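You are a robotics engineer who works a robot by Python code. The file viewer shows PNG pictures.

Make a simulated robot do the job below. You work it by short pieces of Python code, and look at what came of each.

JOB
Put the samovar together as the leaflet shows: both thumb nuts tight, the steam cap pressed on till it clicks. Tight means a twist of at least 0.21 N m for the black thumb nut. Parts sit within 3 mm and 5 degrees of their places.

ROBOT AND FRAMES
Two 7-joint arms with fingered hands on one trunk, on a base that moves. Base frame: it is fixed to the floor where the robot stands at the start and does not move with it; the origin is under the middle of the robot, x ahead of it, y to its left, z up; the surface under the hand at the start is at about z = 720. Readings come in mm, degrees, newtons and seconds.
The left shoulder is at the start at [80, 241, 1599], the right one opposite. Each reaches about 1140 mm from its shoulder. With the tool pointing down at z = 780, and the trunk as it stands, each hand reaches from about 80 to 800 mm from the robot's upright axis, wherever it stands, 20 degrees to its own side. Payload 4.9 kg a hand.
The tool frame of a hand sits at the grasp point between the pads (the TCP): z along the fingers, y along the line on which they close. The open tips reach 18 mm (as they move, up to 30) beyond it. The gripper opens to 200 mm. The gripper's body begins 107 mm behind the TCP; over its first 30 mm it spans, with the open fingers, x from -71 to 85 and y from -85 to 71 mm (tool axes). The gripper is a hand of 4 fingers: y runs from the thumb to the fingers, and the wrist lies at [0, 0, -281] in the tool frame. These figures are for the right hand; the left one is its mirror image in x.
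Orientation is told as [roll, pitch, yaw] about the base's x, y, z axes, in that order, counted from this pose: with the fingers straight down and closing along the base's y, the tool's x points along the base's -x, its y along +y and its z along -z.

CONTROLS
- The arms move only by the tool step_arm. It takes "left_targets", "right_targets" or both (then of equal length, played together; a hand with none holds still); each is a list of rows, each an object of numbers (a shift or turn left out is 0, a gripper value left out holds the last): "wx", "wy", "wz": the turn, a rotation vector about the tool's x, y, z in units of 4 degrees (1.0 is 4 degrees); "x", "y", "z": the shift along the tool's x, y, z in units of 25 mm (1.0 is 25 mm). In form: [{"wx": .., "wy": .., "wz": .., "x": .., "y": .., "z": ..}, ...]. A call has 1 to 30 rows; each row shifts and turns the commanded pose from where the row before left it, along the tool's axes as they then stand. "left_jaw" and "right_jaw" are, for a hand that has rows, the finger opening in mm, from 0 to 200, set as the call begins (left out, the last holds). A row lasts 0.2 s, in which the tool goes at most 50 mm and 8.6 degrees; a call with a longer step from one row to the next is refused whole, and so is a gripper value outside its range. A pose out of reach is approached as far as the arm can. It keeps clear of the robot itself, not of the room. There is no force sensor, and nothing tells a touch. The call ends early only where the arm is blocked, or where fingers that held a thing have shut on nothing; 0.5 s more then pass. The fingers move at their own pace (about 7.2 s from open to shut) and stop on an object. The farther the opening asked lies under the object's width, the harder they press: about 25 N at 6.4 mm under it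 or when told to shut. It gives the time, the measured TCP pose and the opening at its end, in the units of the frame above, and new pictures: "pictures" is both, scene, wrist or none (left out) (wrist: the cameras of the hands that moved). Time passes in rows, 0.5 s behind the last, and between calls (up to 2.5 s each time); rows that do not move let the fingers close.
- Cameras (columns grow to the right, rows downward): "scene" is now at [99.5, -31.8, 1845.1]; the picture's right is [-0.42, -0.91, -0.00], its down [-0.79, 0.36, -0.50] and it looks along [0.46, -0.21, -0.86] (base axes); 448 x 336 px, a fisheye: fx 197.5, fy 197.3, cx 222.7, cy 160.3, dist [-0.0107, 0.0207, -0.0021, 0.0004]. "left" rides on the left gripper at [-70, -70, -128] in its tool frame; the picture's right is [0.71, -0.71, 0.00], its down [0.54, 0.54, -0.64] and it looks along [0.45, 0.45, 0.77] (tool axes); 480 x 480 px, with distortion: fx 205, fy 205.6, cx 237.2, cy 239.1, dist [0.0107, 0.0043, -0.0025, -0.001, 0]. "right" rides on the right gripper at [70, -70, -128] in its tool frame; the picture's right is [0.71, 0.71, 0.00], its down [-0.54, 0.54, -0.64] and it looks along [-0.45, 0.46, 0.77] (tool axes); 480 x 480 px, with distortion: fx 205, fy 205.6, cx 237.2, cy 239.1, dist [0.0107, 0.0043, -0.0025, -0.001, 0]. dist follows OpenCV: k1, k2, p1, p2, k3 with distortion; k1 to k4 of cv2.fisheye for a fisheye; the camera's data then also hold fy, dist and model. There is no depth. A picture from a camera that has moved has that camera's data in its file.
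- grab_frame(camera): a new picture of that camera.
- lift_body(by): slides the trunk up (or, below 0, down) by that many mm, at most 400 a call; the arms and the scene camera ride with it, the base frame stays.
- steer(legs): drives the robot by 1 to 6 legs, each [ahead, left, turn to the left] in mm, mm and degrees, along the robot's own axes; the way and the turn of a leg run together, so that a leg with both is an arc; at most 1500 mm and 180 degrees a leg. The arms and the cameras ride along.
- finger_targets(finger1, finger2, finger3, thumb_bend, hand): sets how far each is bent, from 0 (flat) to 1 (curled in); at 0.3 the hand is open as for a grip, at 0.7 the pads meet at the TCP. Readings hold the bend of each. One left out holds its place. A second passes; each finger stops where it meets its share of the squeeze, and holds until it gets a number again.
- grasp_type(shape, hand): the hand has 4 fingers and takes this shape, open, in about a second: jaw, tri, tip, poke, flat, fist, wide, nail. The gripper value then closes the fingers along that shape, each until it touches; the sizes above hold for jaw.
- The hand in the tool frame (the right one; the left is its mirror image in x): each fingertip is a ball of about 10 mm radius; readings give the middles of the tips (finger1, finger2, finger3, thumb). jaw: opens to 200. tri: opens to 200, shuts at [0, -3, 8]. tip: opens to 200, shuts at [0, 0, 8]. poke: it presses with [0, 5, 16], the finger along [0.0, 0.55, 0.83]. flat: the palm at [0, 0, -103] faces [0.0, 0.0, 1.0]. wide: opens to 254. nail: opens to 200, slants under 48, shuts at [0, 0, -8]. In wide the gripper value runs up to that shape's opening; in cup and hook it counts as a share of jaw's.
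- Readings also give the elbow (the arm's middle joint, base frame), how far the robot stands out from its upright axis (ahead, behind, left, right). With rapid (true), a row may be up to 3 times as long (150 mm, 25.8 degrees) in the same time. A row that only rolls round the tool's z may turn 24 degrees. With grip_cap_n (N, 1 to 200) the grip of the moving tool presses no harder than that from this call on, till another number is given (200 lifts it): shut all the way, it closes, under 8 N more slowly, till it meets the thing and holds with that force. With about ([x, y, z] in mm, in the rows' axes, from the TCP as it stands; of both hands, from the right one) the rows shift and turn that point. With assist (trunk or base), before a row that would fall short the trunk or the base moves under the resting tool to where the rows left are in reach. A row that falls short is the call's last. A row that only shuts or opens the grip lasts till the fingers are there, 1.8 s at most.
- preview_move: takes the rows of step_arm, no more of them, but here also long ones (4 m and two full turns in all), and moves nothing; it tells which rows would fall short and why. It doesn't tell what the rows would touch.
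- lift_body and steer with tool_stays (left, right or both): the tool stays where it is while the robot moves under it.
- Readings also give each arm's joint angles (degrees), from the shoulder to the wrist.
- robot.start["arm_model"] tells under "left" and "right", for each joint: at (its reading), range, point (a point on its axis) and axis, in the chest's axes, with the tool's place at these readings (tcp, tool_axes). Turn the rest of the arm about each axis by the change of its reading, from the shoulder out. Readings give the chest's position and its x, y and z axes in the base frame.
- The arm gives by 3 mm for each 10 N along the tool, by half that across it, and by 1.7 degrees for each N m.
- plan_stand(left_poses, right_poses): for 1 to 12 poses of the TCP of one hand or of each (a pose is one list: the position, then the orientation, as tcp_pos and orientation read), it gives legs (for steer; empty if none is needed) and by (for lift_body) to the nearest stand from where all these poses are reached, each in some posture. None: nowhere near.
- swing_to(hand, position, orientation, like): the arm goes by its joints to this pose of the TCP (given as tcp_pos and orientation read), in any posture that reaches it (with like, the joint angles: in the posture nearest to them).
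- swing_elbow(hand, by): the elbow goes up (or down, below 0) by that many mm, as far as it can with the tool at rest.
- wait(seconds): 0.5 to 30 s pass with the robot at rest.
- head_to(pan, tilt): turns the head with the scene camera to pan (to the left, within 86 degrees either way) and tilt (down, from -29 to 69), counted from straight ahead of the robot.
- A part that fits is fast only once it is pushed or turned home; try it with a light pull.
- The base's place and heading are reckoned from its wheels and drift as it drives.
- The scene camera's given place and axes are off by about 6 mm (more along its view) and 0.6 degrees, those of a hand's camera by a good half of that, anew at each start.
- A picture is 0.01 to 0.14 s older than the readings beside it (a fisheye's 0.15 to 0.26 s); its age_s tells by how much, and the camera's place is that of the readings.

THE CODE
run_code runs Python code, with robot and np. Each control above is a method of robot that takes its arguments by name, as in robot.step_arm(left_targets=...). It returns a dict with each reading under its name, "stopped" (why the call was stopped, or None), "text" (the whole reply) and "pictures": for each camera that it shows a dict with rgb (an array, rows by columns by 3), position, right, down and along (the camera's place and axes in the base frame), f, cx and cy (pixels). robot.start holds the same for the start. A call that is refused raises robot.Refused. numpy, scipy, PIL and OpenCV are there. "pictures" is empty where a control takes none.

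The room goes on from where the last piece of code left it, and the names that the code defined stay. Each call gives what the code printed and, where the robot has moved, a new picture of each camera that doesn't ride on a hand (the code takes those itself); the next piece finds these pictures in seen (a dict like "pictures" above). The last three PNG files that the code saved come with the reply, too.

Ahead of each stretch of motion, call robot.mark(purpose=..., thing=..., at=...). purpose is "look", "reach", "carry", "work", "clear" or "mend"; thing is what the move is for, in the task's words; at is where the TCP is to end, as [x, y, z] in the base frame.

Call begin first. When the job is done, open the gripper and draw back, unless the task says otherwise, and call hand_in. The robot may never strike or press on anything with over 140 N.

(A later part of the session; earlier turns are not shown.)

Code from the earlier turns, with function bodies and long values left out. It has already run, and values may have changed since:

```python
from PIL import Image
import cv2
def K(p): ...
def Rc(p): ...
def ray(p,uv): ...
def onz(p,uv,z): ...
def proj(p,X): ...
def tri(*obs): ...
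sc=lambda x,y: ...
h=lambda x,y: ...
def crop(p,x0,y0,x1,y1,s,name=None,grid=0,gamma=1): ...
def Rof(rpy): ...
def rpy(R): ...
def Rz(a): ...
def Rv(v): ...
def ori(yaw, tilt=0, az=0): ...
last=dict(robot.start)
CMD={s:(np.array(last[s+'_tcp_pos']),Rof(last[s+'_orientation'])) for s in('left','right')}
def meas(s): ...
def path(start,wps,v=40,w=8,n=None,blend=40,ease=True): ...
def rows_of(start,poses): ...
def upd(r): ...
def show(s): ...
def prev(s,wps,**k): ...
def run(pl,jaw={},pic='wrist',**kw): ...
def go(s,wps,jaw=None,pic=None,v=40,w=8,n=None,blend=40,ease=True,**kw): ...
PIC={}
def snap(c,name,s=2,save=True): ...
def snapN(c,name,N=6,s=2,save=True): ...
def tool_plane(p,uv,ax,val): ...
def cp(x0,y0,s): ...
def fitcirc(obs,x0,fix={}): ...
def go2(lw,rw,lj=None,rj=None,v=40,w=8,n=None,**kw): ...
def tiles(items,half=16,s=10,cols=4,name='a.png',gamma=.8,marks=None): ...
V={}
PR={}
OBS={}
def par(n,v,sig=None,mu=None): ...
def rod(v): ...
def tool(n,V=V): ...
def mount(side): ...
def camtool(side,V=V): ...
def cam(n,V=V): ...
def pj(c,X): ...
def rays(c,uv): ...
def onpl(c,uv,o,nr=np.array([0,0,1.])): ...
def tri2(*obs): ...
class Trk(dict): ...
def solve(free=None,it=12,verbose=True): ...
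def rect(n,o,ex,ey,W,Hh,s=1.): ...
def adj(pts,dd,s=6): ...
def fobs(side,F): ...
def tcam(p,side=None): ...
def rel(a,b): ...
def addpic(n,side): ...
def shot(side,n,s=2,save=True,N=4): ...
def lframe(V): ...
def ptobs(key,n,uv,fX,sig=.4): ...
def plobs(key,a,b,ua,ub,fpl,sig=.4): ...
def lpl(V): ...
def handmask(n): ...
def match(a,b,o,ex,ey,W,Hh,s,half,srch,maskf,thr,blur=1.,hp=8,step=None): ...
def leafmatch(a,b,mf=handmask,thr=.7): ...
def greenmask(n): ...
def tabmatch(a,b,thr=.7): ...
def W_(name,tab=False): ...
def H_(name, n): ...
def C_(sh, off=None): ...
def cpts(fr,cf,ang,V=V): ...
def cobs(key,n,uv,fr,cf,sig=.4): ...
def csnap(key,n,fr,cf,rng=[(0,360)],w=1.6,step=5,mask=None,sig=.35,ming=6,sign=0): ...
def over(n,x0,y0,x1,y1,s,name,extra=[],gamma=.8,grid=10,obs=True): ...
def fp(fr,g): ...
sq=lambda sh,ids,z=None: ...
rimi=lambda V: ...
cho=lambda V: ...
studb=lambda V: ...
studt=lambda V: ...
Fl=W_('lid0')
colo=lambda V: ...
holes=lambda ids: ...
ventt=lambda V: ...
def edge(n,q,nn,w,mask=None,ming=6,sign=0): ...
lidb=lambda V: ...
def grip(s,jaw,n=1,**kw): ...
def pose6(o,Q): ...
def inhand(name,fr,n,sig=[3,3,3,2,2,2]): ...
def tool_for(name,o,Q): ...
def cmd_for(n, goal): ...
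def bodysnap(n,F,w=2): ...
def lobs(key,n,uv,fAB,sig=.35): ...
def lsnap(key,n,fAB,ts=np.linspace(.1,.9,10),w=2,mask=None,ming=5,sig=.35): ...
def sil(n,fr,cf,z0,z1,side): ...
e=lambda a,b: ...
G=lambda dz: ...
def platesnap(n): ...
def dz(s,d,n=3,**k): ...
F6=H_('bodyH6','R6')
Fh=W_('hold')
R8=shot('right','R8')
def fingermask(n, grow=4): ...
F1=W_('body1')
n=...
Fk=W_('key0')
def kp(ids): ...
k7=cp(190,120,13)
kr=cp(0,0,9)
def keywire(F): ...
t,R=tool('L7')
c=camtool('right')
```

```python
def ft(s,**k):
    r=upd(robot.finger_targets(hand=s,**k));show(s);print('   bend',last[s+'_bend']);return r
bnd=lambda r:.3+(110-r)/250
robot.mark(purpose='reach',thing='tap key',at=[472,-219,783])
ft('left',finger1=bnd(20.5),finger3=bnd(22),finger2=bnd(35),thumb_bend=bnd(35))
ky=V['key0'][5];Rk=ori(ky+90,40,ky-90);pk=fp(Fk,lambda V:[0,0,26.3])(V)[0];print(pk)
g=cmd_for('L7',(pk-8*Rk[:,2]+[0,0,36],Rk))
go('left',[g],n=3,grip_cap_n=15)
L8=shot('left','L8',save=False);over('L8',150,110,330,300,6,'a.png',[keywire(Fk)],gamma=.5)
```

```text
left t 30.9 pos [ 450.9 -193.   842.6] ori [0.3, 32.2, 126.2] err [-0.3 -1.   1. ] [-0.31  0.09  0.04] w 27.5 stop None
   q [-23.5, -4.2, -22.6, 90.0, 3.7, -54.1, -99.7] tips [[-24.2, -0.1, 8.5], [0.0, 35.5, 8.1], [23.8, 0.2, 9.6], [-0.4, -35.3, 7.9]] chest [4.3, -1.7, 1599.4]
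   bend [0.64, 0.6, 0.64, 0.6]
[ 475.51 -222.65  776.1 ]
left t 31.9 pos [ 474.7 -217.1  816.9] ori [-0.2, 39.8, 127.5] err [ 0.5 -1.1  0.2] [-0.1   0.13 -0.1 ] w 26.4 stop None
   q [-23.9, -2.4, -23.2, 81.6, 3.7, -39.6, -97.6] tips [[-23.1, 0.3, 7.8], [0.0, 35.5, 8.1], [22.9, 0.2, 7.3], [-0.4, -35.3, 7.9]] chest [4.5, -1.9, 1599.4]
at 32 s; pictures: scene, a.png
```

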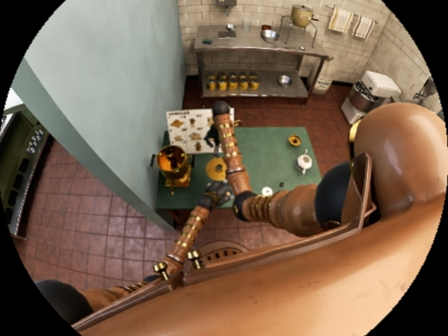

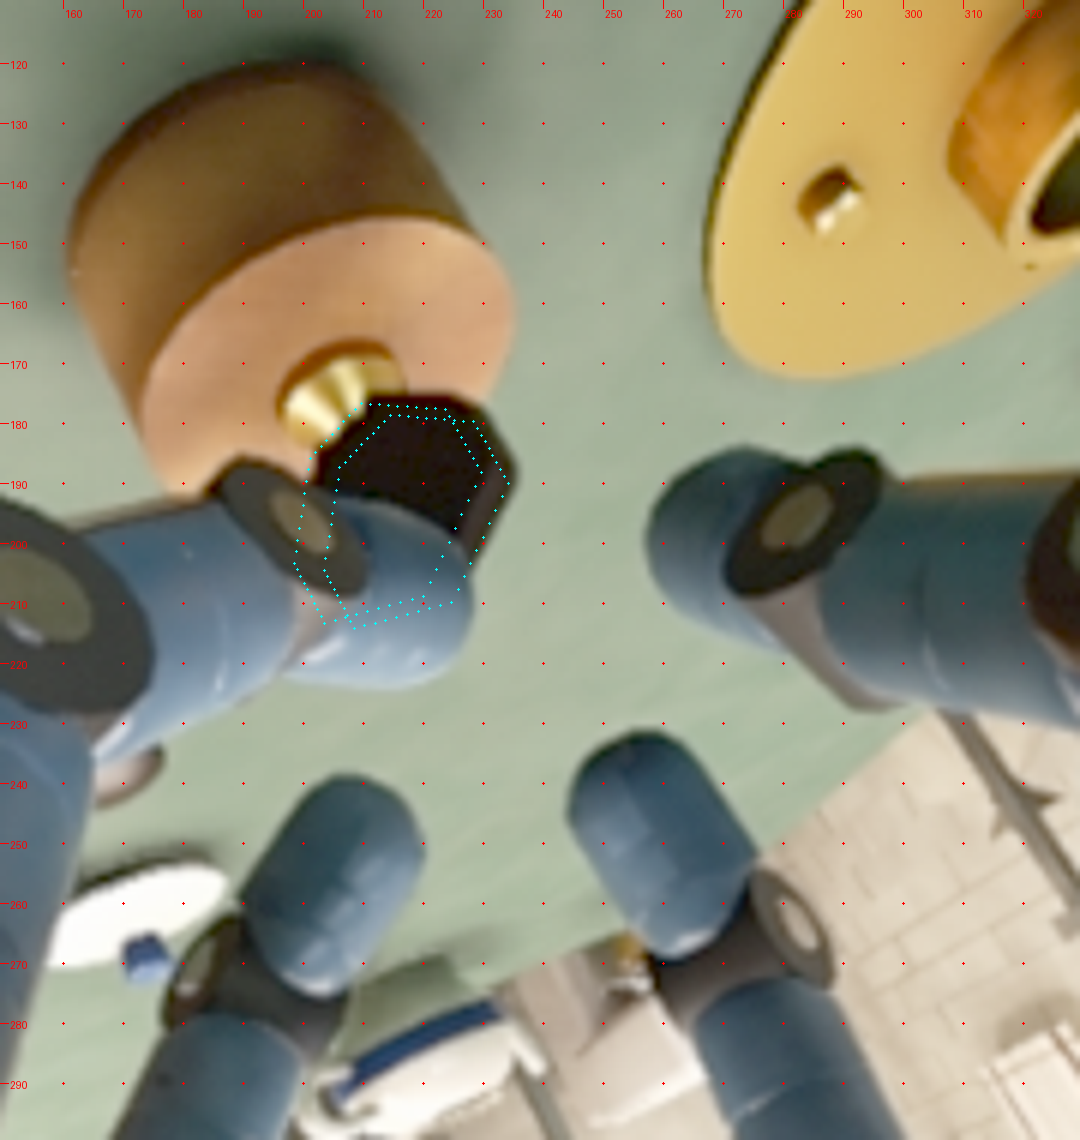

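```python
def fingermask(n,grow=3):
    p=PIC[n];c=camtool(p['side']);m=np.ones((480,480),np.uint8)
    if p['side']=='right': m[326:,236:]=0
    m[350:]=0
    for k,t in enumerate(p['tips']):
        t=np.array(t);r=np.hypot(*t[:2]);u=np.array([*t[:2]/r,0]);Z=np.array([0,0,1.])
        j2=(r+np.interp(r,[50,110],[20 if k<3 else 12.5,0]))*u+Z*(t[2]-np.interp(r,[50,110],[16 if k<3 else 21,23]));j1=np.interp(r,[10,50,90,110],[55,83,96,96])*u+Z*np.interp(r,[10,50,110],[-43,-49,-57]);j0=57*u-140*Z
        for a,b,ra,rb in((t,j2,10,11),(j2,j1,12,13),(j1,j1+(j0-j1)*.6,14,14)):
            for s in np.linspace(0,1,12):
                X=a+s*(b-a);q=(X-c[0])@c[1];uv=pj(c,X)[0]
                cv2.circle(m,(int(uv[0]),int(uv[1])),int(205*(ra+s*(rb-ra))*np.linalg.norm(q)/q[2]**2+grow),0,-1)
    return m
def balls(n,r=10):
    t,R=tool(n);c=cam(n)[0];out=[]
    for q in PIC[n]['tips']:
        X=t+R@np.array(q);d=(X-c)/np.linalg.norm(X-c);a=np.cross(d,[0,0,1.]);a/=np.linalg.norm(a);b=np.cross(d,a)
        out+=[X+r*(np.cos(u)*a+np.sin(u)*b) for u in np.linspace(0,6.28,36)]
    return np.array(out)
n='L8'
for w in(3,1.5):
    csnap('holt',n,Fh,'holt',[(-100,100)],w=w,sign=-1,mask=fingermask(n));csnap('lido',n,Fl,'lido',mask=fingermask(n),w=w,sign=-1);solve(['d_L8'],verbose=False)
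k8=cp(150,110,6)
ptobs('key','L8',[k8(368,392),k8(452,393),k8(486,410),k8(521,478)],fp(Fk,kp([(0,1,1),(1,1,1),(1,1,-1),(2,1,-1)])),.7)
solve(verbose=['he_left','zt','hold','holt','key0','ks','d_L8','d_L7'],it=5)
ky=V['key0'][5];Rk=ori(ky+90,40,ky-90);pk=fp(Fk,lambda V:[0,0,(V['ks'][1]+V['ks'][3])/2+1.2])(V)[0];print(pk)
g=cmd_for('L8',(pk-8*Rk[:,2],Rk));print(g[0]-CMD['left'][0])
go('left',[(g[0]+[0,0,24],g[1]),g],n=4,blend=0)
L9=shot('left','L9',save=False);n='L9'
for w in(3,1.5):
    csnap('holt',n,Fh,'holt',[(-120,120)],w=w,sign=-1,mask=fingermask(n));csnap('lido',n,Fl,'lido',mask=fingermask(n),w=w,sign=-1);solve(['d_L9'],verbose=w<2)
t,R=tool('L9');o,Q=Fk(V);print(((np.array(L9['tips'])@R.T+t)-o)@Q)
over('L9',170,160,310,290,8,'a.png',[keywire(Fk),balls('L9')],gamma=.5)
```

```text
he_left [ 0.17 -4.45 -0.14 -0.27 -0.02 -0.12] +- [0.24 0.49 0.54 0.06 0.06 0.04]
zt [718.52] +- [0.62]
hold [ 475.5  -223.27   36.  ] +- [0.3  0.35 0.01]
holt [29.94 31.42] +- [0.09 0.41]
d_L7 [-1.04 -1.68  0.17 -0.04  0.03 -0.09] +- [0.31 0.38 0.36 0.07 0.06 0.06]
key0 [ 475.8  -222.98  749.8    -0.87   -0.07   37.46] +- [0.51 0.64 0.05 1.04 0.85 1.07]
ks [16.99 19.43 16.85 31.16 39.    3.38  5.77  8.21] +- [0.34 0.78 0.3  0.76 0.85 0.2  0.6  0.93]
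d_L8 [-1.52 -0.67  0.35 -0.02  0.01 -0.01] +- [0.32 0.39 0.36 0.07 0.06 0.07]
{'chi@R7': 0.33, 'tapo@R7': 0.35, 'lido@R7': 0.25, 'lido@R8': 0.16, 'lido@L7': 0.16, 'coli@R8': 0.24, 'coli@L7': 0.26, 'holt@R7': 0.11, 'holt@L7': 0.14, 'key@L7': 0.36, 'key@R7': 0.29, 'holt@L8': 0.18, 'lido@L8': 0.29, 'key@L8': 0.45}
[ 475.76 -222.57  776.29]
[ -0.53  -0.62 -35.5 ]
left t 33.2 pos [ 475.4 -218.3  782.1] ori [0.2, 40.2, 127.5] err [ 1.7 -1.6  0.9] [-0.39  0.08 -0.16] w 26.1 stop None
   q [-24.2, -0.6, -23.5, 74.5, 5.2, -33.9, -98.2] tips [[-22.1, 0.8, 8.1], [0.0, 35.5, 8.1], [22.9, 0.2, 7.3], [-0.4, -35.3, 7.9]] chest [4.3, -1.7, 1599.4]
{'holt@L9': 0.43, 'lido@L9': 0.16}
[[  0.42  15.52  12.52]
 [-34.4   -1.46  26.36]
 [  0.77 -18.69  41.77]
 [ 36.4   -1.16  26.71]]
at 33 s; pictures: scene, a.png
```

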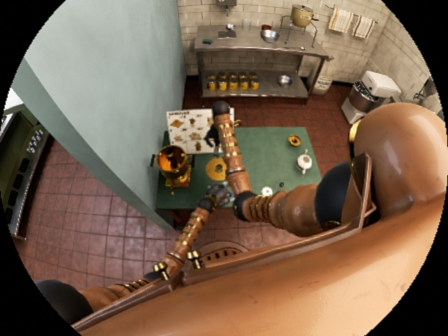

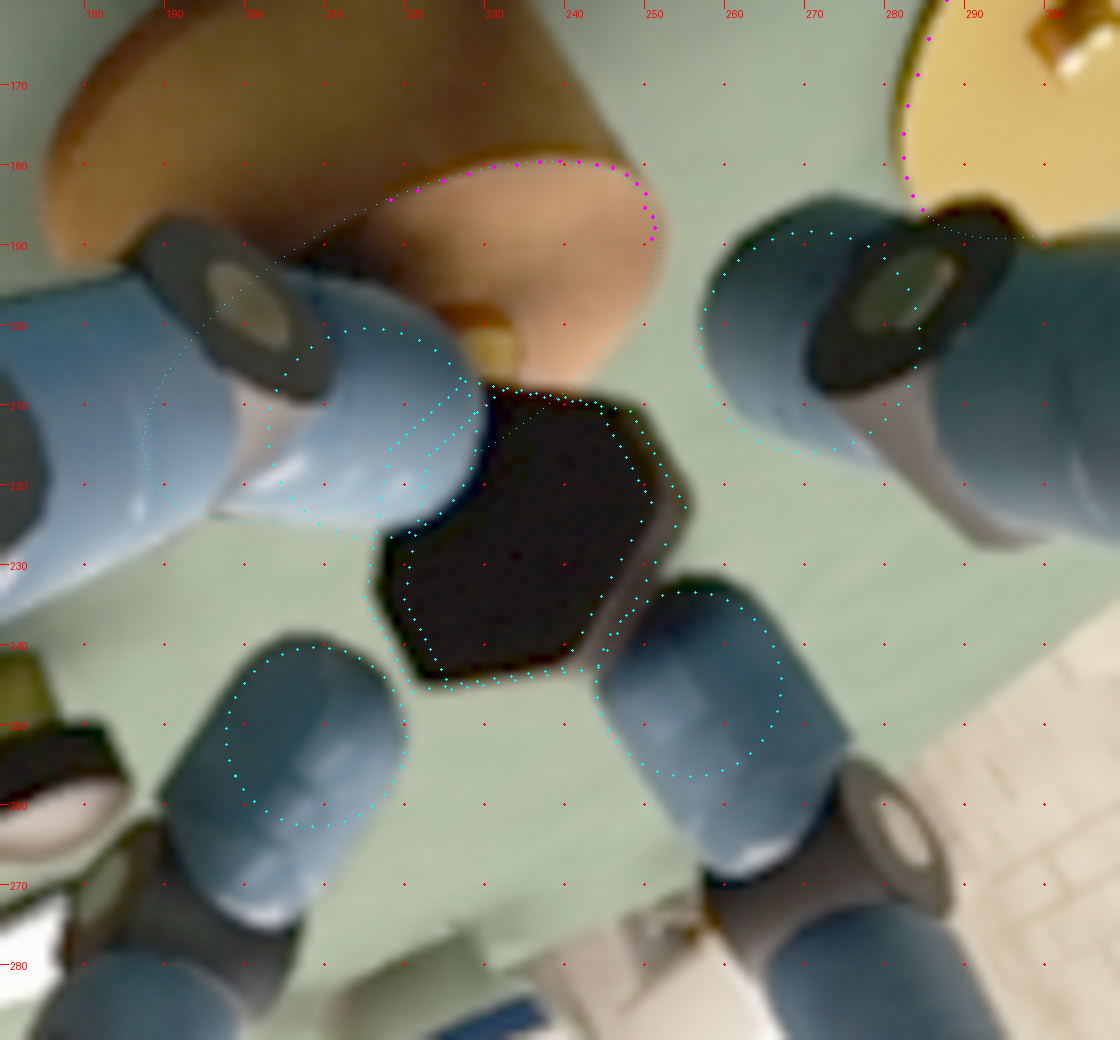

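```python
dz('left',Q@np.array([-.9,1.5,0]),1)
ft('left',finger2=bnd(20),thumb_bend=bnd(20))
L10=shot('left','L10',save=False);n='L10'
for w in(3,1.5):
    csnap('holt',n,Fh,'holt',[(-120,120)],w=w,sign=-1,mask=fingermask(n));csnap('lido',n,Fl,'lido',mask=fingermask(n),w=w,sign=-1);solve(['d_'+n],verbose=w<2)
t,R=tool(n);o,Q=Fk(V);print(((np.array(PIC[n]['tips'])@R.T+t)-o)@Q)
over(n,170,160,310,290,8,'a.png',[keywire(Fk),balls(n)],gamma=.5)
```

```text
left t 33.9 pos [ 473.1 -218.7  783.5] ori [0.2, 40.2, 127.5] err [ 1.  -2.7  2.3] [-0.39  0.08 -0.16] w 26.7 stop None
   q [-24.3, -0.8, -23.6, 74.6, 4.9, -33.8, -97.8] tips [[-22.8, -0.2, 9.2], [0.0, 35.5, 8.1], [22.9, 0.2, 7.3], [-0.4, -35.3, 7.9]] chest [4.4, -1.8, 1599.4]
left t 35.2 pos [ 473.4 -217.1  783.8] ori [0.2, 40.2, 127.5] err [ 1.3 -1.1  2.6] [-0.39  0.08 -0.16] w 13.0 stop None
   q [-24.3, -0.8, -23.6, 74.8, 5.0, -33.9, -97.9] tips [[-22.1, 0.4, 7.6], [1.4, 33.5, 13.4], [22.9, 0.2, 7.3], [0.2, -16.8, 7.7]] chest [4.3, -1.6, 1599.4]
   bend [0.65, 0.59, 0.65, 0.67]
{'holt@L10': 0.51, 'lido@L10': 0.17}
[[ -0.81  17.63  13.05]
 [-34.06  -4.08  23.29]
 [ -0.93 -16.9   41.9 ]
 [ 16.23   0.3   27.27]]
at 35 s; pictures: scene, a.png
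```

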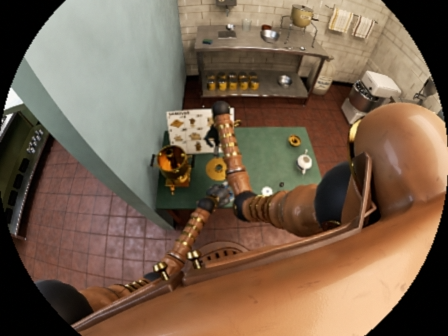

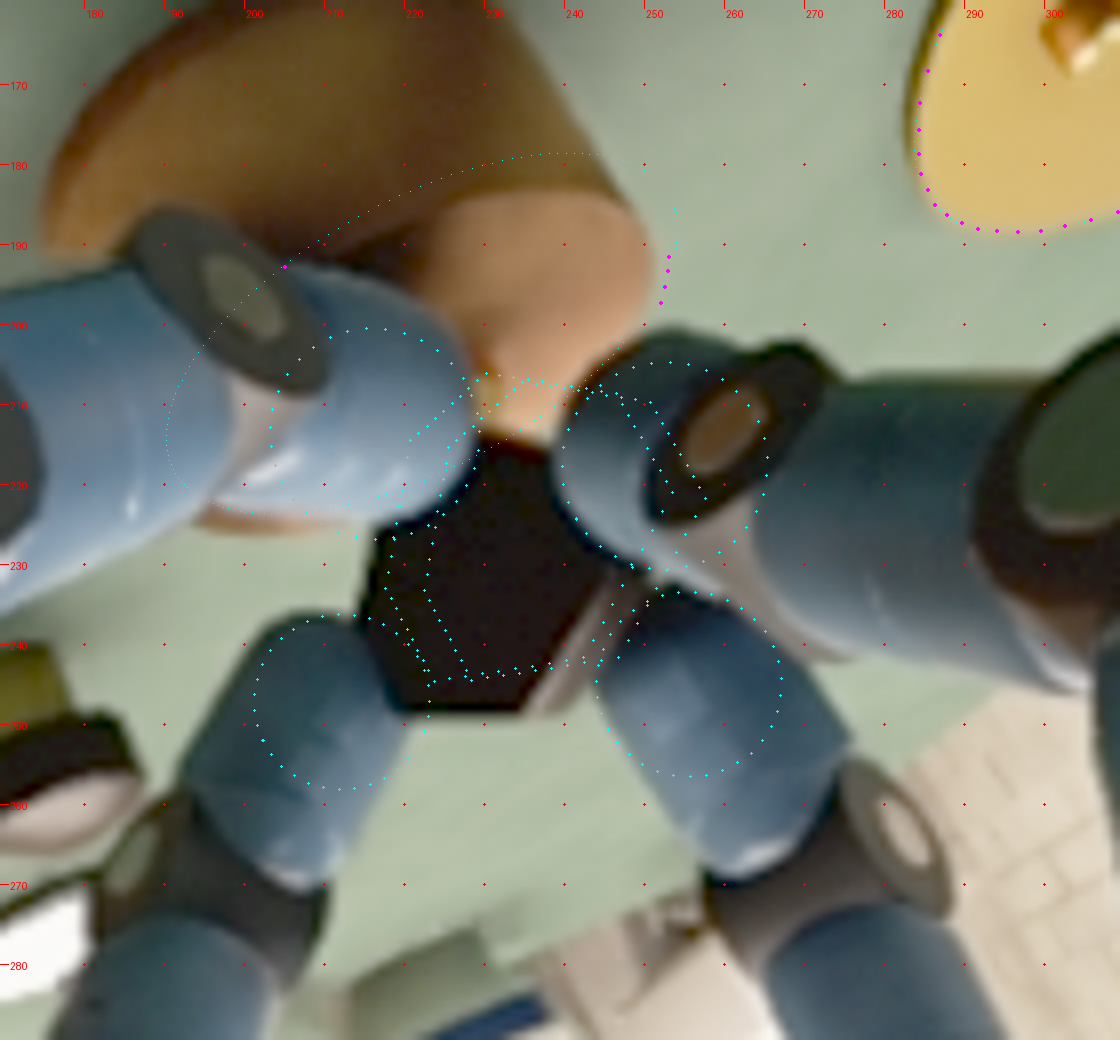

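```python
OBS.pop('holt@L10');solve(['d_L10'],verbose=False)
L11=shot('left','L11',save=False);n='L11';csnap('lido',n,Fl,'lido',mask=fingermask(n),w=3,sign=-1);solve(['d_'+n],verbose=False)
hb=lambda V:(np.zeros(3),V['holt'][0])
A=np.arange(0,360,5.)
a=over('L9',160,130,290,270,5,None,[cpts(Fh,hb,A),cpts(Fh,C_('holt'),A)],gamma=.5);b_=over('L11',160,130,290,270,5,None,[cpts(Fh,hb,A),cpts(Fh,C_('holt'),A)],gamma=.5)
Image.fromarray(np.hstack([np.array(a),np.array(b_)])).save('a.png')
over('L11',205,200,265,260,16,'b.png',gamma=.45,grid=5)
R9=shot('right','R9')
print(last['text'])
```

```text
time_s: 35.2
left_tcp_pos: [473.4, -217.1, 783.8]
left_orientation: [0.2, 40.2, 127.5]
left_gripper_width: 13.0
left_shape: fingers
left_bend: [0.65, 0.59, 0.65, 0.67]
left_fingertips: [[-22.1, 0.4, 7.6], [1.4, 33.5, 13.4], [22.9, 0.2, 7.3], [0.2, -16.8, 7.7]]
left_joint angles: [-24.3, -0.8, -23.6, 74.8, 5.0, -33.9, -97.9]
left_elbow: [101.6, 213.5, 1154.3]
right_tcp_pos: [647.3, -269.3, 962.5]
right_orientation: [0.2, 0.0, 48.6]
right_gripper_width: 80.2
right_shape: jaw
right_bend: [0.54, 0.54, 0.54, 0.54]
right_fingertips: [[50.0, -0.4, 7.7], [0.8, 49.4, 7.5], [-49.3, -0.6, 8.3], [0.3, -49.4, 8.3]]
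right_joint angles: [-23.6, 17.3, 33.8, 90.1, -9.7, -104.4, -149.9]
right_elbow: [242.3, -195.7, 1184.6]
trunk travel left (down, up): [-617.0, 223.0]
robot x, y, heading: [-4.7, -2.6, 0.2]
stands out: [729.0, 300.0, 343.0, 398.0]
chest position: [4.3, -1.6, 1599.4]
chest axes: [[1.0, 0.0001, -0.0029], [-0.0001, 1.0, 0.0006], [0.0029, -0.0006, 1.0]]
head pan, tilt: [-24.5, 59.6]
at 35 s; pictures: a.png, b.png, R9.png
```

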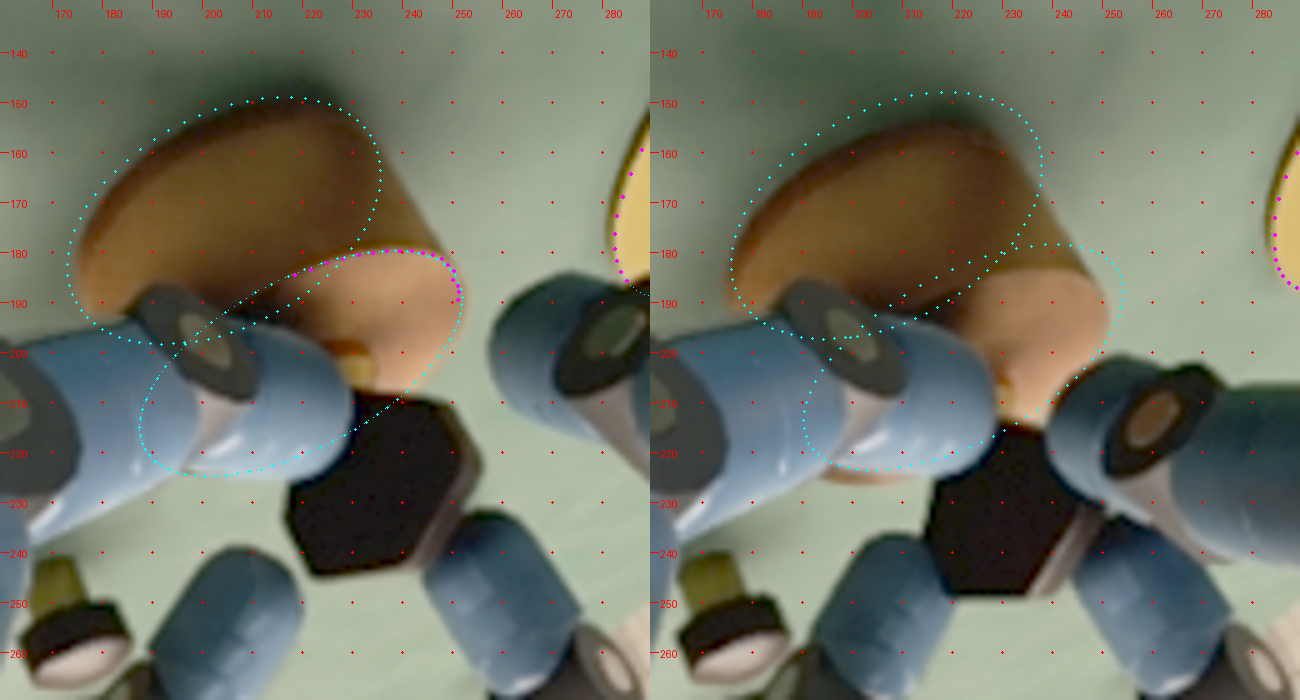

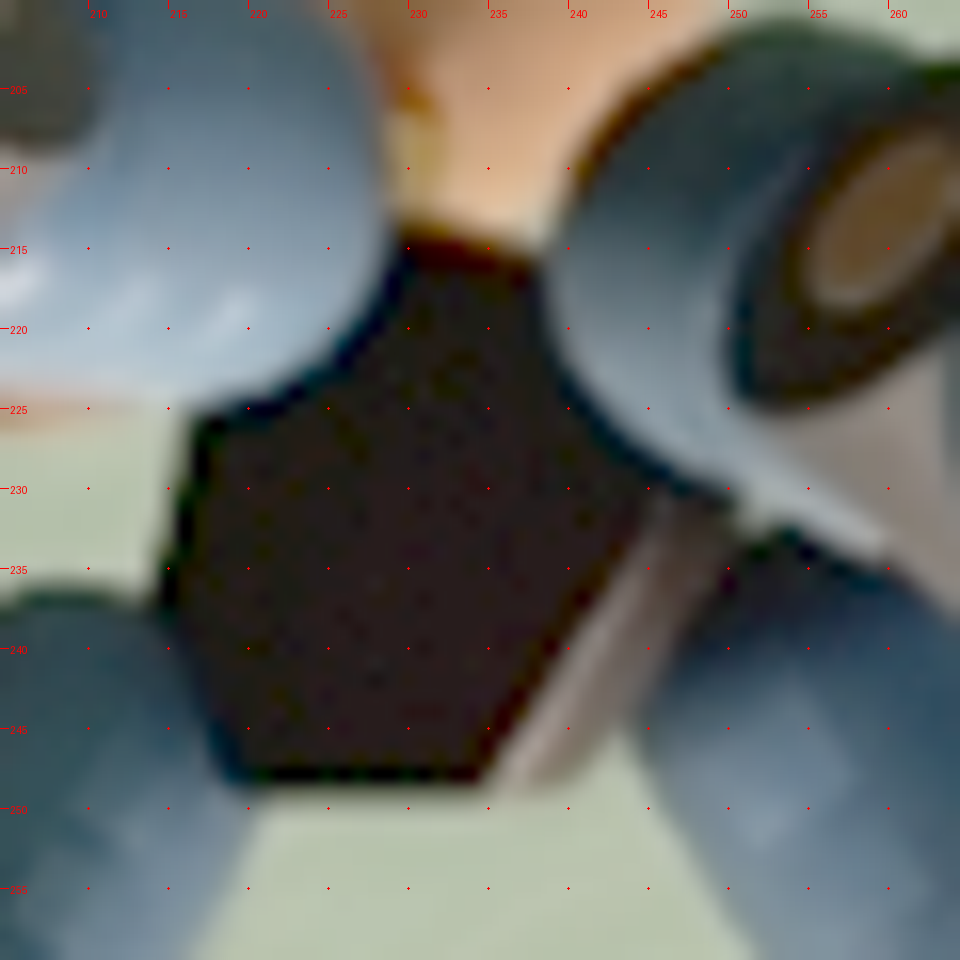

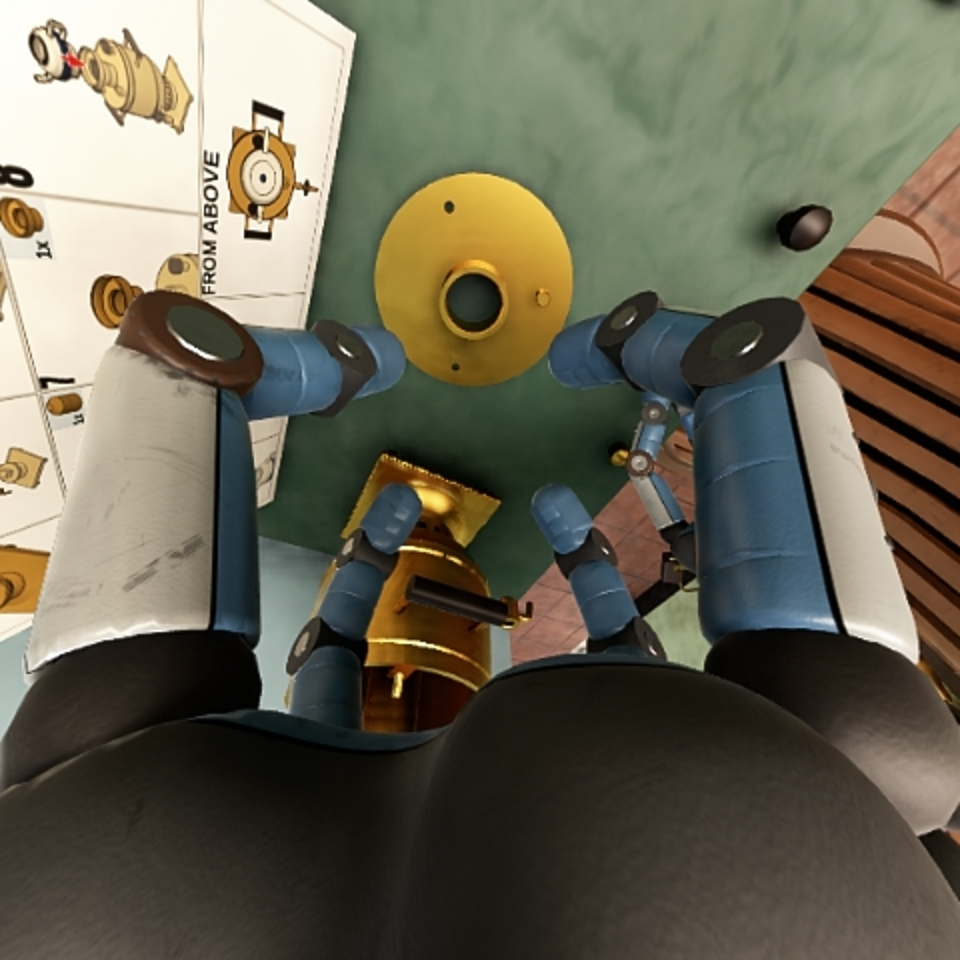

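```python
par('key1',V['key0']+[-4,-3,0,0,0,0],[8,8,1,5,5,20]);Fk1=W_('key1');q=cp(205,200,16)
ptobs('key','L11',[q(153,600),q(228,790),q(490,790),q(565,793)],fp(Fk1,kp([(1,-1,1),(2,-1,1),(3,1,1),(3,1,-1)])),.6)
lobs('k1','L11',[q(570,650),q(650,505)],fp(Fk1,kp([(3,1,1),(2,1,1)])));lobs('k2','L11',[q(610,745),q(745,550)],fp(Fk1,kp([(3,1,-1),(2,1,-1)])))
lobs('k3','L11',[q(410,224),q(530,255)],fp(Fk1,kp([(0,1,1),(1,1,1)])));lobs('k4','L11',[q(188,430),q(158,580)],fp(Fk1,kp([(0,-1,1),(1,-1,1)])))
par('hold1',V['hold']+[-4,-3,0],[20,20,.01]);Fh1=W_('hold1')
for w in(4,2): csnap('holt','L11',Fh1,'holt',[(-120,120)],w=w,sign=-1,mask=fingermask('L11'));solve(['hold1','key1'])
t,R=tool('L11');o,Q=Fk1(V);print(((np.array(PIC['L11']['tips'])@R.T+t)-o)@Q)
over('L11',195,175,275,265,11,'b.png',[keywire(Fk1),balls('L11')],gamma=.45,grid=5)
```

```text
key1 [ 473.01 -227.25  751.71   -0.37   -6.29   42.29] +- [0.5  2.01 0.58 1.66 0.95 2.  ]
hold1 [ 474.31 -229.51   36.  ] +- [0.24 0.26 0.01]
{'key@L11': 0.3, 'k1@L11': 0.42, 'k2@L11': 1.1, 'k3@L11': 0.18, 'k4@L11': 0.19, 'holt@L11': 0.91}
key1 [ 473.01 -227.25  751.71   -0.37   -6.29   42.29] +- [0.5  2.01 0.58 1.66 0.95 2.  ]
hold1 [ 474.86 -229.75   36.  ] +- [0.2  0.26 0.01]
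{'key@L11': 0.3, 'k1@L11': 0.42, 'k2@L11': 1.1, 'k3@L11': 0.18, 'k4@L11': 0.19, 'holt@L11': 0.73}
[[  6.6   18.24  12.17]
 [-27.36  -1.39  24.1 ]
 [  6.04 -18.03  38.8 ]
 [ 23.27  -1.3   23.71]]
at 35 s; pictures: b.png
```

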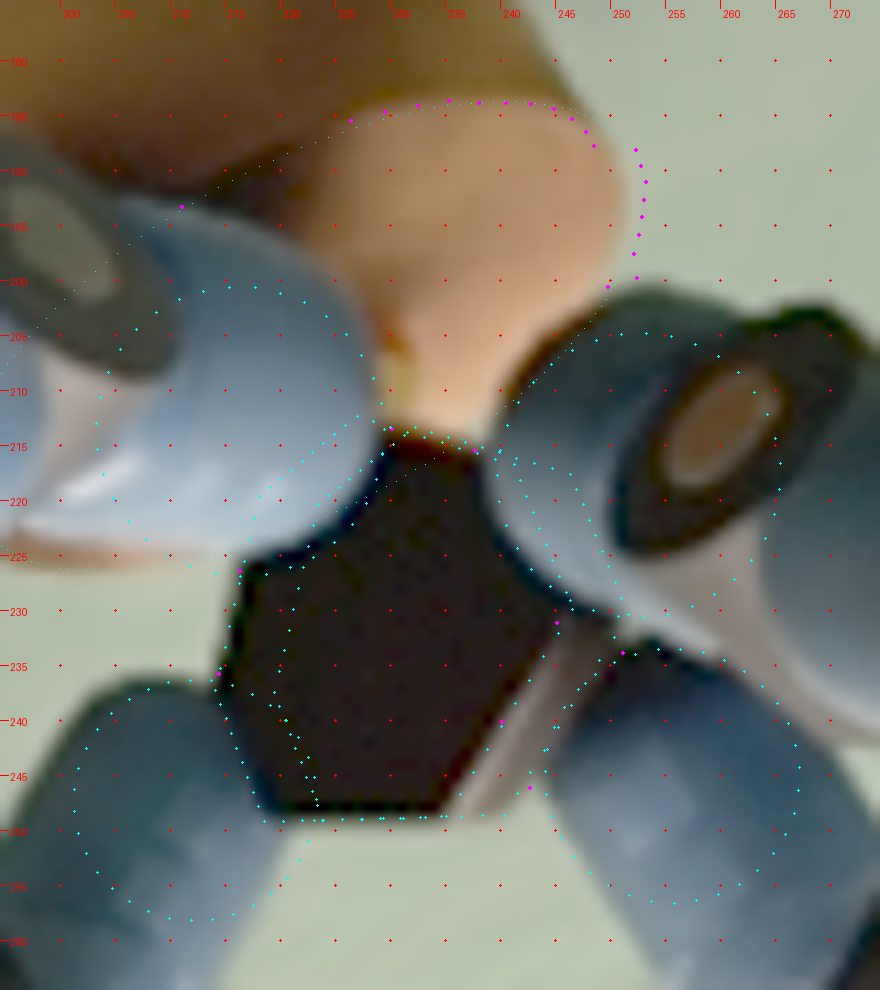

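```python
OBS.pop('holt@L11')
inhand('keyH',Fk1,'L11',[3,3,3,6,6,6])
robot.mark(purpose='carry',thing='tap key into the tap',at=[583,55,878])
o,Q=Fk1(V);ob=o-Q[:,2]*22;print(ob)
G=lambda z:cmd_for('L11',tool_for('keyH',[ob[0],ob[1],z],Rz(V['key1'][5])))
go('left',[G(752.5),G(766)],n=5,v=5,w=3,blend=0,ease=False)
L12=shot('left','L12',save=False);n='L12';csnap('lido',n,Fl,'lido',mask=fingermask(n),w=3,sign=-1);solve(['d_'+n],verbose=False)
over(n,155,120,285,270,7,'a.png',[keywire(H_('keyH',n)),cpts(Fh1,hb,A),cpts(Fh1,C_('holt'),A)],gamma=.45)
```

```text
[ 475.42 -227.39  729.85]
left t 36.7 pos [ 480.5 -217.   796.2] ori [5.9, 36.0, 131.1] err [ 2.6 -0.6  0.7] [-0.34 -0.08 -0.08] w 12.5 stop None
   q [-23.3, 0.9, -22.7, 76.7, 11.7, -42.2, -100.9] tips [[-22.1, 0.4, 7.6], [-0.3, 35.9, 13.9], [22.9, 0.2, 7.3], [-0.1, -15.8, 7.2]] chest [4.6, -1.9, 1599.4]
at 37 s; pictures: scene, a.png
```

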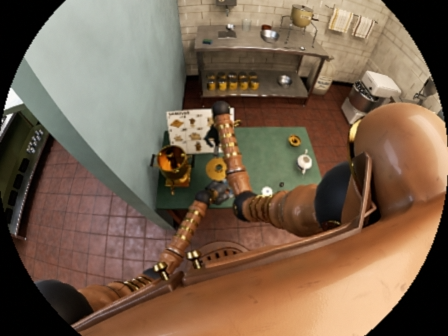

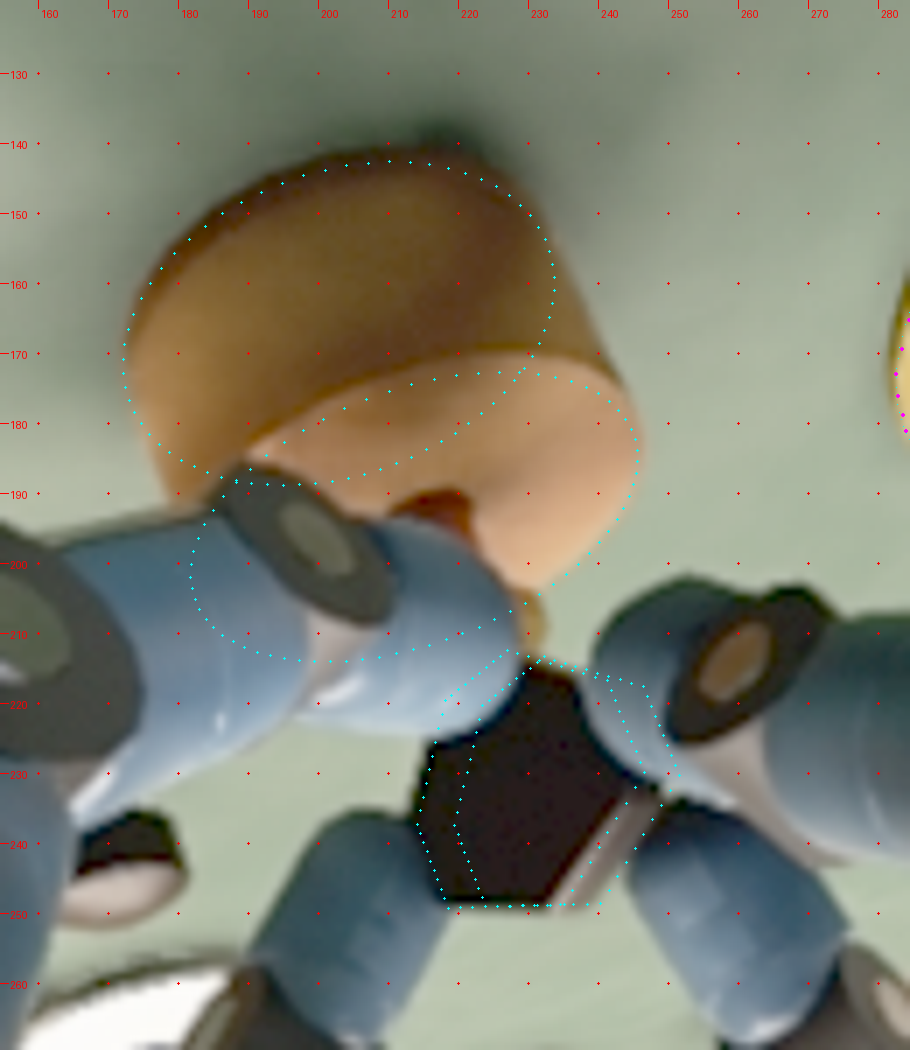

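```python
tap=fp(F1,lambda V:[V['tapo'][2],0,V['tapo'][1]])(V)[0];by=V['body1'][5];rad=Rz(by)[:,0];print(tap)
GK=lambda n,o,yaw,nm='keyH':cmd_for(n,tool_for(nm,o,Rz(yaw)))
lw=[(CMD['left'][0]+[0,0,45],None),GK('L12',[495,-100,890],53),GK('L12',tap+rad*55+[0,0,55],by-90),GK('L12',tap+rad*2+[0,0,41],by-90)]
a=prev('left',lw,v=28)
if 'every row' in a['text']:
    go('left',lw,v=28,blend=18)
    L13=shot('left','L13',save=False);R10=shot('right','R10',save=False)
    FK=H_('keyH','L13');ax=fp(FK,lambda V:[[0,0,z] for z in range(-30,1,5)])(V)
    over('L13',150,120,290,270,7,'a.png',[keywire(FK),cpts(F1,C_('tapo'),A),ax],gamma=.45)
    over('R10',225,280,305,345,14,'b.png',[keywire(FK),cpts(F1,C_('tapo'),A[::3]),ax],gamma=.5)
    crop(L13,0,0,480,480,2,'c.png',gamma=.7)
```

```text
[588.14  51.87 846.14]
17 every row is in reach
left fingertips at the last pose, as now bent (base frame): [[572.0, 67.0, 899.0], [574.0, 27.0, 910.0], [605.0, 51.0, 925.0], [596.0, 73.0, 911.0]]
left t 40.5 pos [585.7  63.7 917.7] ori [6.1, 35.7, 154.0] err [ 1.8  0.5 -1.3] [-0.34  0.15  0.  ] w 12.5 stop None
   q [-8.6, -10.1, -3.0, 104.9, 15.8, -62.0, -110.0] tips [[-22.1, 0.4, 7.6], [-0.9, 34.9, 14.1], [22.9, 0.2, 7.3], [-0.4, -15.2, 7.0]] chest [4.9, -0.3, 1598.8]
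at 40 s; pictures: scene, a.png, b.png, c.png
```

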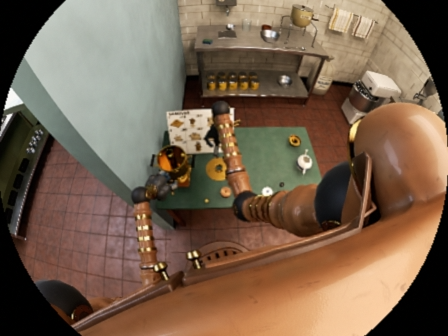

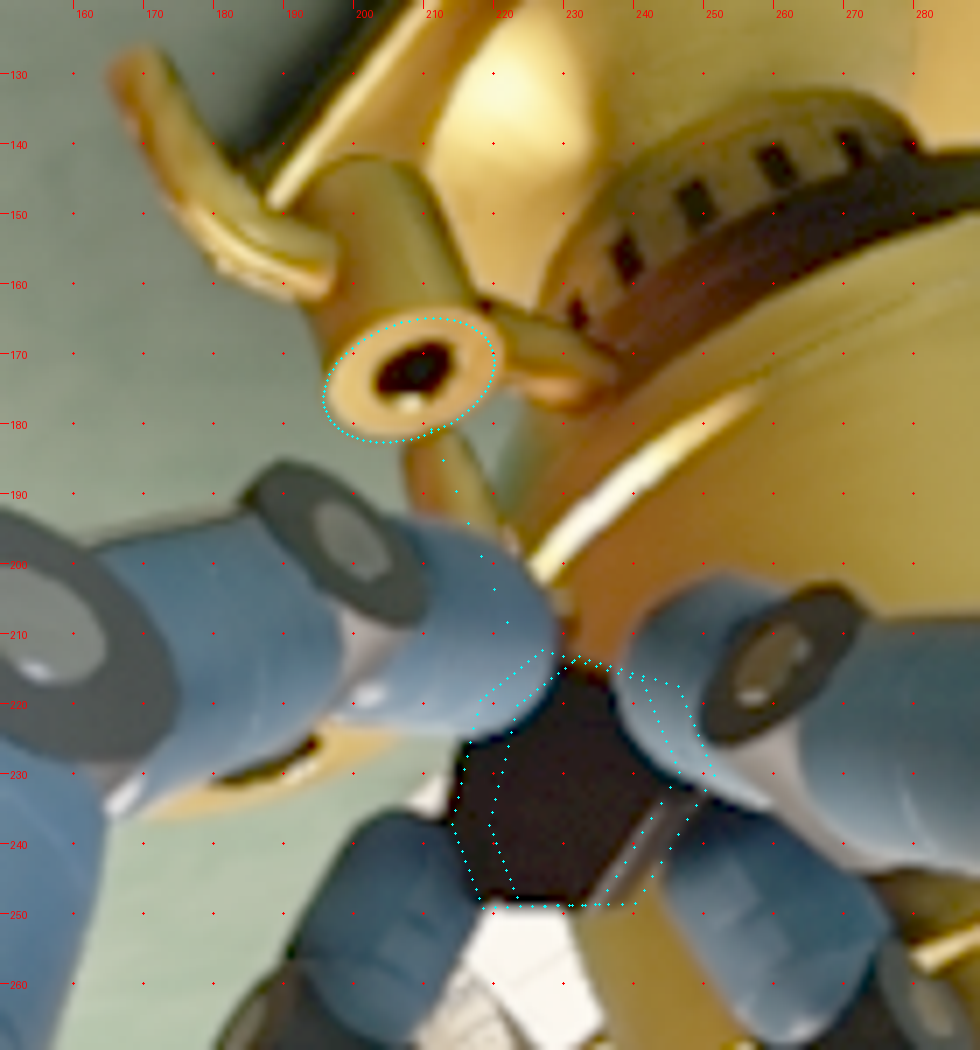

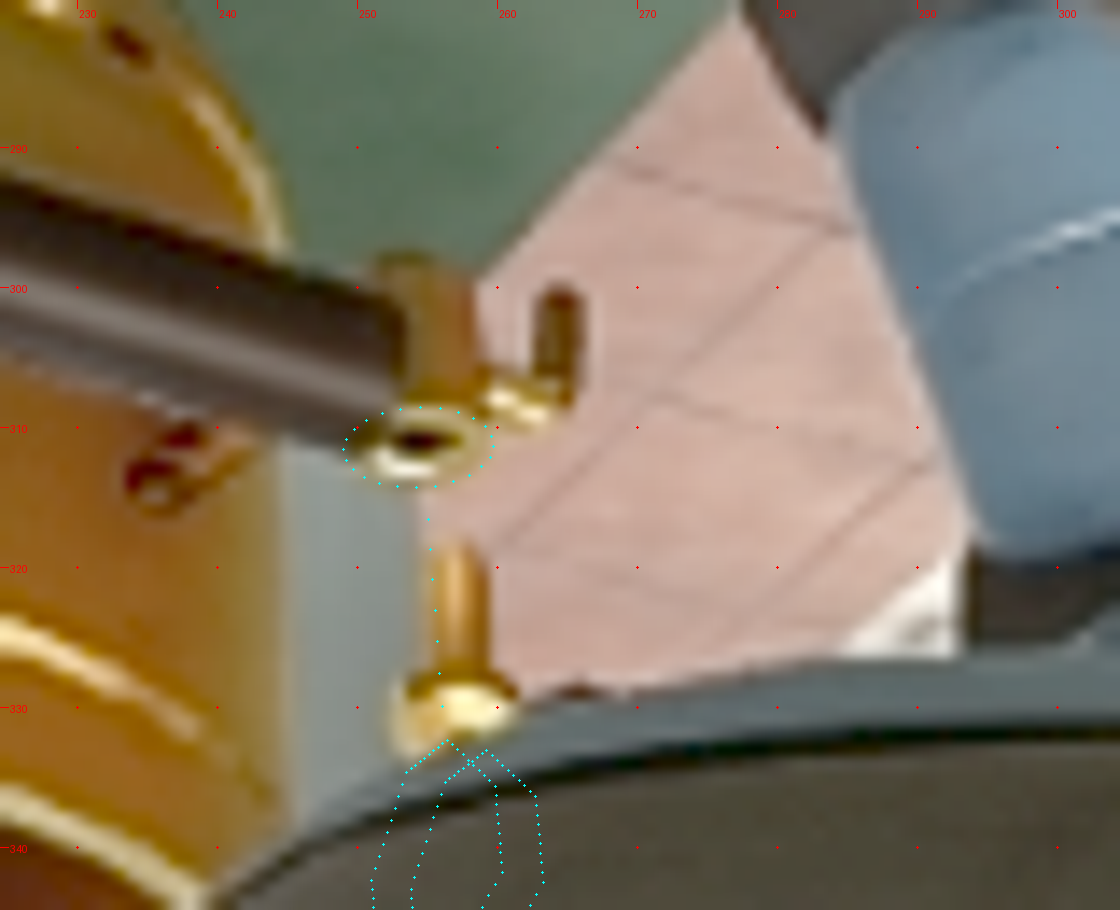

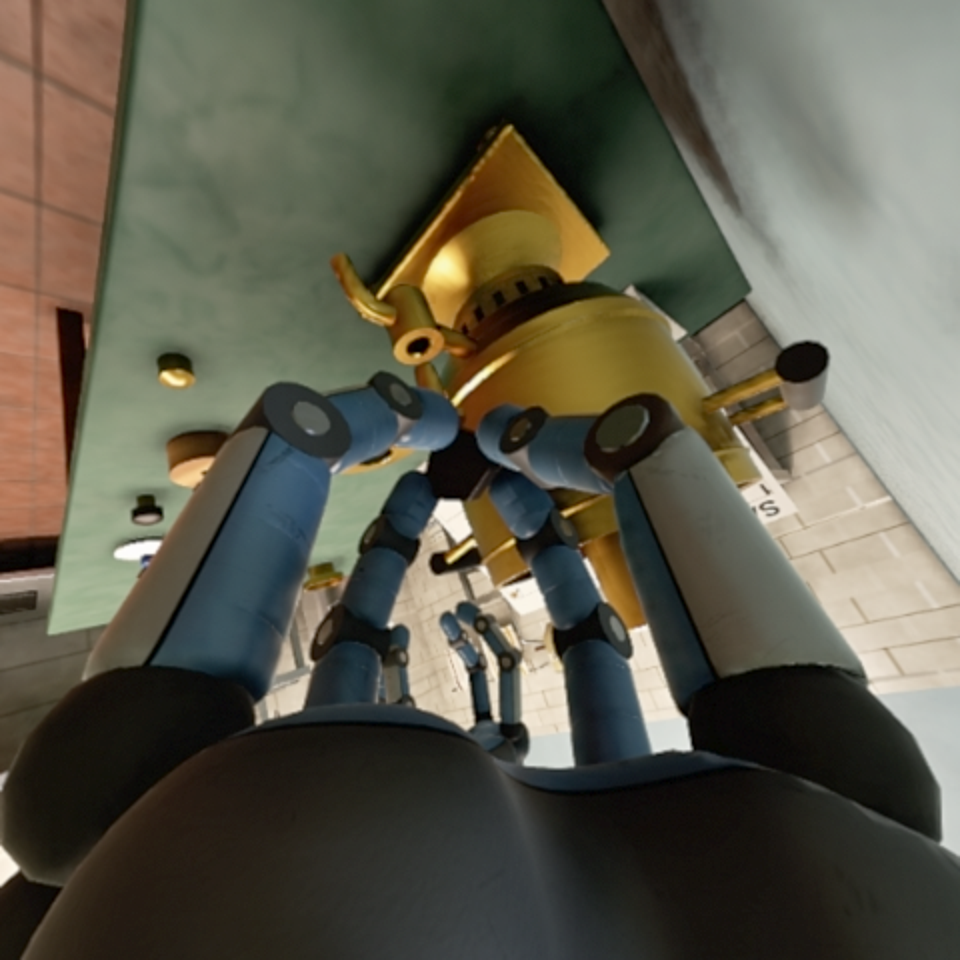

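```python
par('keyH2',V['keyH'],[3,3,1,6,6,4]);FK=H_('keyH2','L13');q=cp(150,120,7);q2=cp(225,280,14)
par('plug',[5,0],[2,.01]);par('kcol',[9,1],[1,1])
csnap('lido','R10',Fl,'lido',mask=fingermask('R10'),w=3,sign=-1)
cobs('tapo','L13',[q(*u) for u in [(324,385),(345,340),(390,315),(450,308),(503,355),(470,410),(400,437),(345,428)]],F1,'tapo')
tapc=lambda V:[V['tapo'][2],0,V['tapo'][1]]
ptobs('tapc','L13',[q(414,371)],fp(F1,tapc),.5);ptobs('tapc','R10',[q2(420,445)],fp(F1,tapc),.3)
lsnap('pl','L13',e((-1,1),(1,1)),w=3)
for n,uvs in (('L13',[[q(404,465),q(420,510)],[q(462,440),q(497,505)]]),('R10',[[q2(428,560),q2(432,660)],[q2(487,560),q2(492,660)]])):
    ss=sorted((1,-1),key=lambda s:pj(cam(n),sil(n,FK,'plug',-22,-5,s)(V))[0,0])
    for s_,u in zip(ss,uvs): lobs('plug%d'%s_,n,u,sil(n,FK,'plug',-22,-5,s_))
ptobs('kcol','R10',[q2(457,710)],fp(FK,lambda V:[0,0,2]),.5)
ptobs('key','L13',[q(446,812),q(480,903),q(585,903)],fp(FK,kp([(1,-1,1),(2,-1,1),(3,1,1)])),.6)
lobs('k1','L13',[q(610,870),q(660,790)],fp(FK,kp([(3,1,1),(2,1,1)])),.6);lobs('k3','L13',[q(565,665),q(610,678)],fp(FK,kp([(0,1,1),(1,1,1)])),.5)
def tipsin(n,F,V=V):
    t,R=tool(n,V);o,Q=F(V);return ((np.array(PIC[n]['tips'])@R.T+t)-o)@Q
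OBS['kpin']=lambda V,F=FK:tipsin('L13',F,V)[[1,3],1]/1.8
solve(['keyH2','plug','d_L13','d_R10'])
print(V['d_L13'],V['d_R10'],V['keyH']);print(pose6(*FK(V)),tap);print(tipsin('L13',FK))
tipk=fp(FK,lambda V:[0,0,-24])(V)[0];print('tip off',(tipk-tap)@Rz(by))
ax=fp(FK,lambda V:[[0,0,z] for z in range(-30,1,5)])(V)
over('L13',185,150,265,260,9,'a.png',[keywire(FK),ax],gamma=.45)
over('R10',240,295,275,340,20,'b.png',[keywire(FK),cpts(F1,C_('tapo'),A[::3]),ax],gamma=.7)
```

```text
keyH2 [ 16.38   4.26 -28.64  -8.63 -40.47 -84.55] +- [0.47 0.44 0.62 0.86 1.14 1.34]
plug [4.33 0.  ] +- [0.16 0.01]
{'lido@R10': 0.12, 'tapo@L13': 0.64, 'tapc@L13': 0.56, 'tapc@R10': 0.2, 'pl@L13': 0.5, 'plug1@L13': 0.17, 'plug-1@L13': 0.65, 'plug1@R10': 0.14, 'plug-1@R10': 0.37, 'kcol@R10': 0.34, 'key@L13': 0.43, 'k1@L13': 0.07, 'k3@L13': 0.39, 'kpin': 0.88}
[-0.49 -0.48  0.79  0.04 -0.    0.09] [ 0.55  0.29  0.13  0.03 -0.01 -0.06] [ 14.35   4.4  -28.78  -5.22 -35.99 -86.78]
[585.06  55.42 886.17   5.07   2.7   68.36] [588.14  51.87 846.14]
[[  8.08  17.07  11.56]
 [-27.47   1.8   25.14]
 [  7.36 -17.09  40.85]
 [ 23.02  -1.36  23.89]]
tip off [ 6.2  -3.37 16.15]
at 40 s; pictures: a.png, b.png
```

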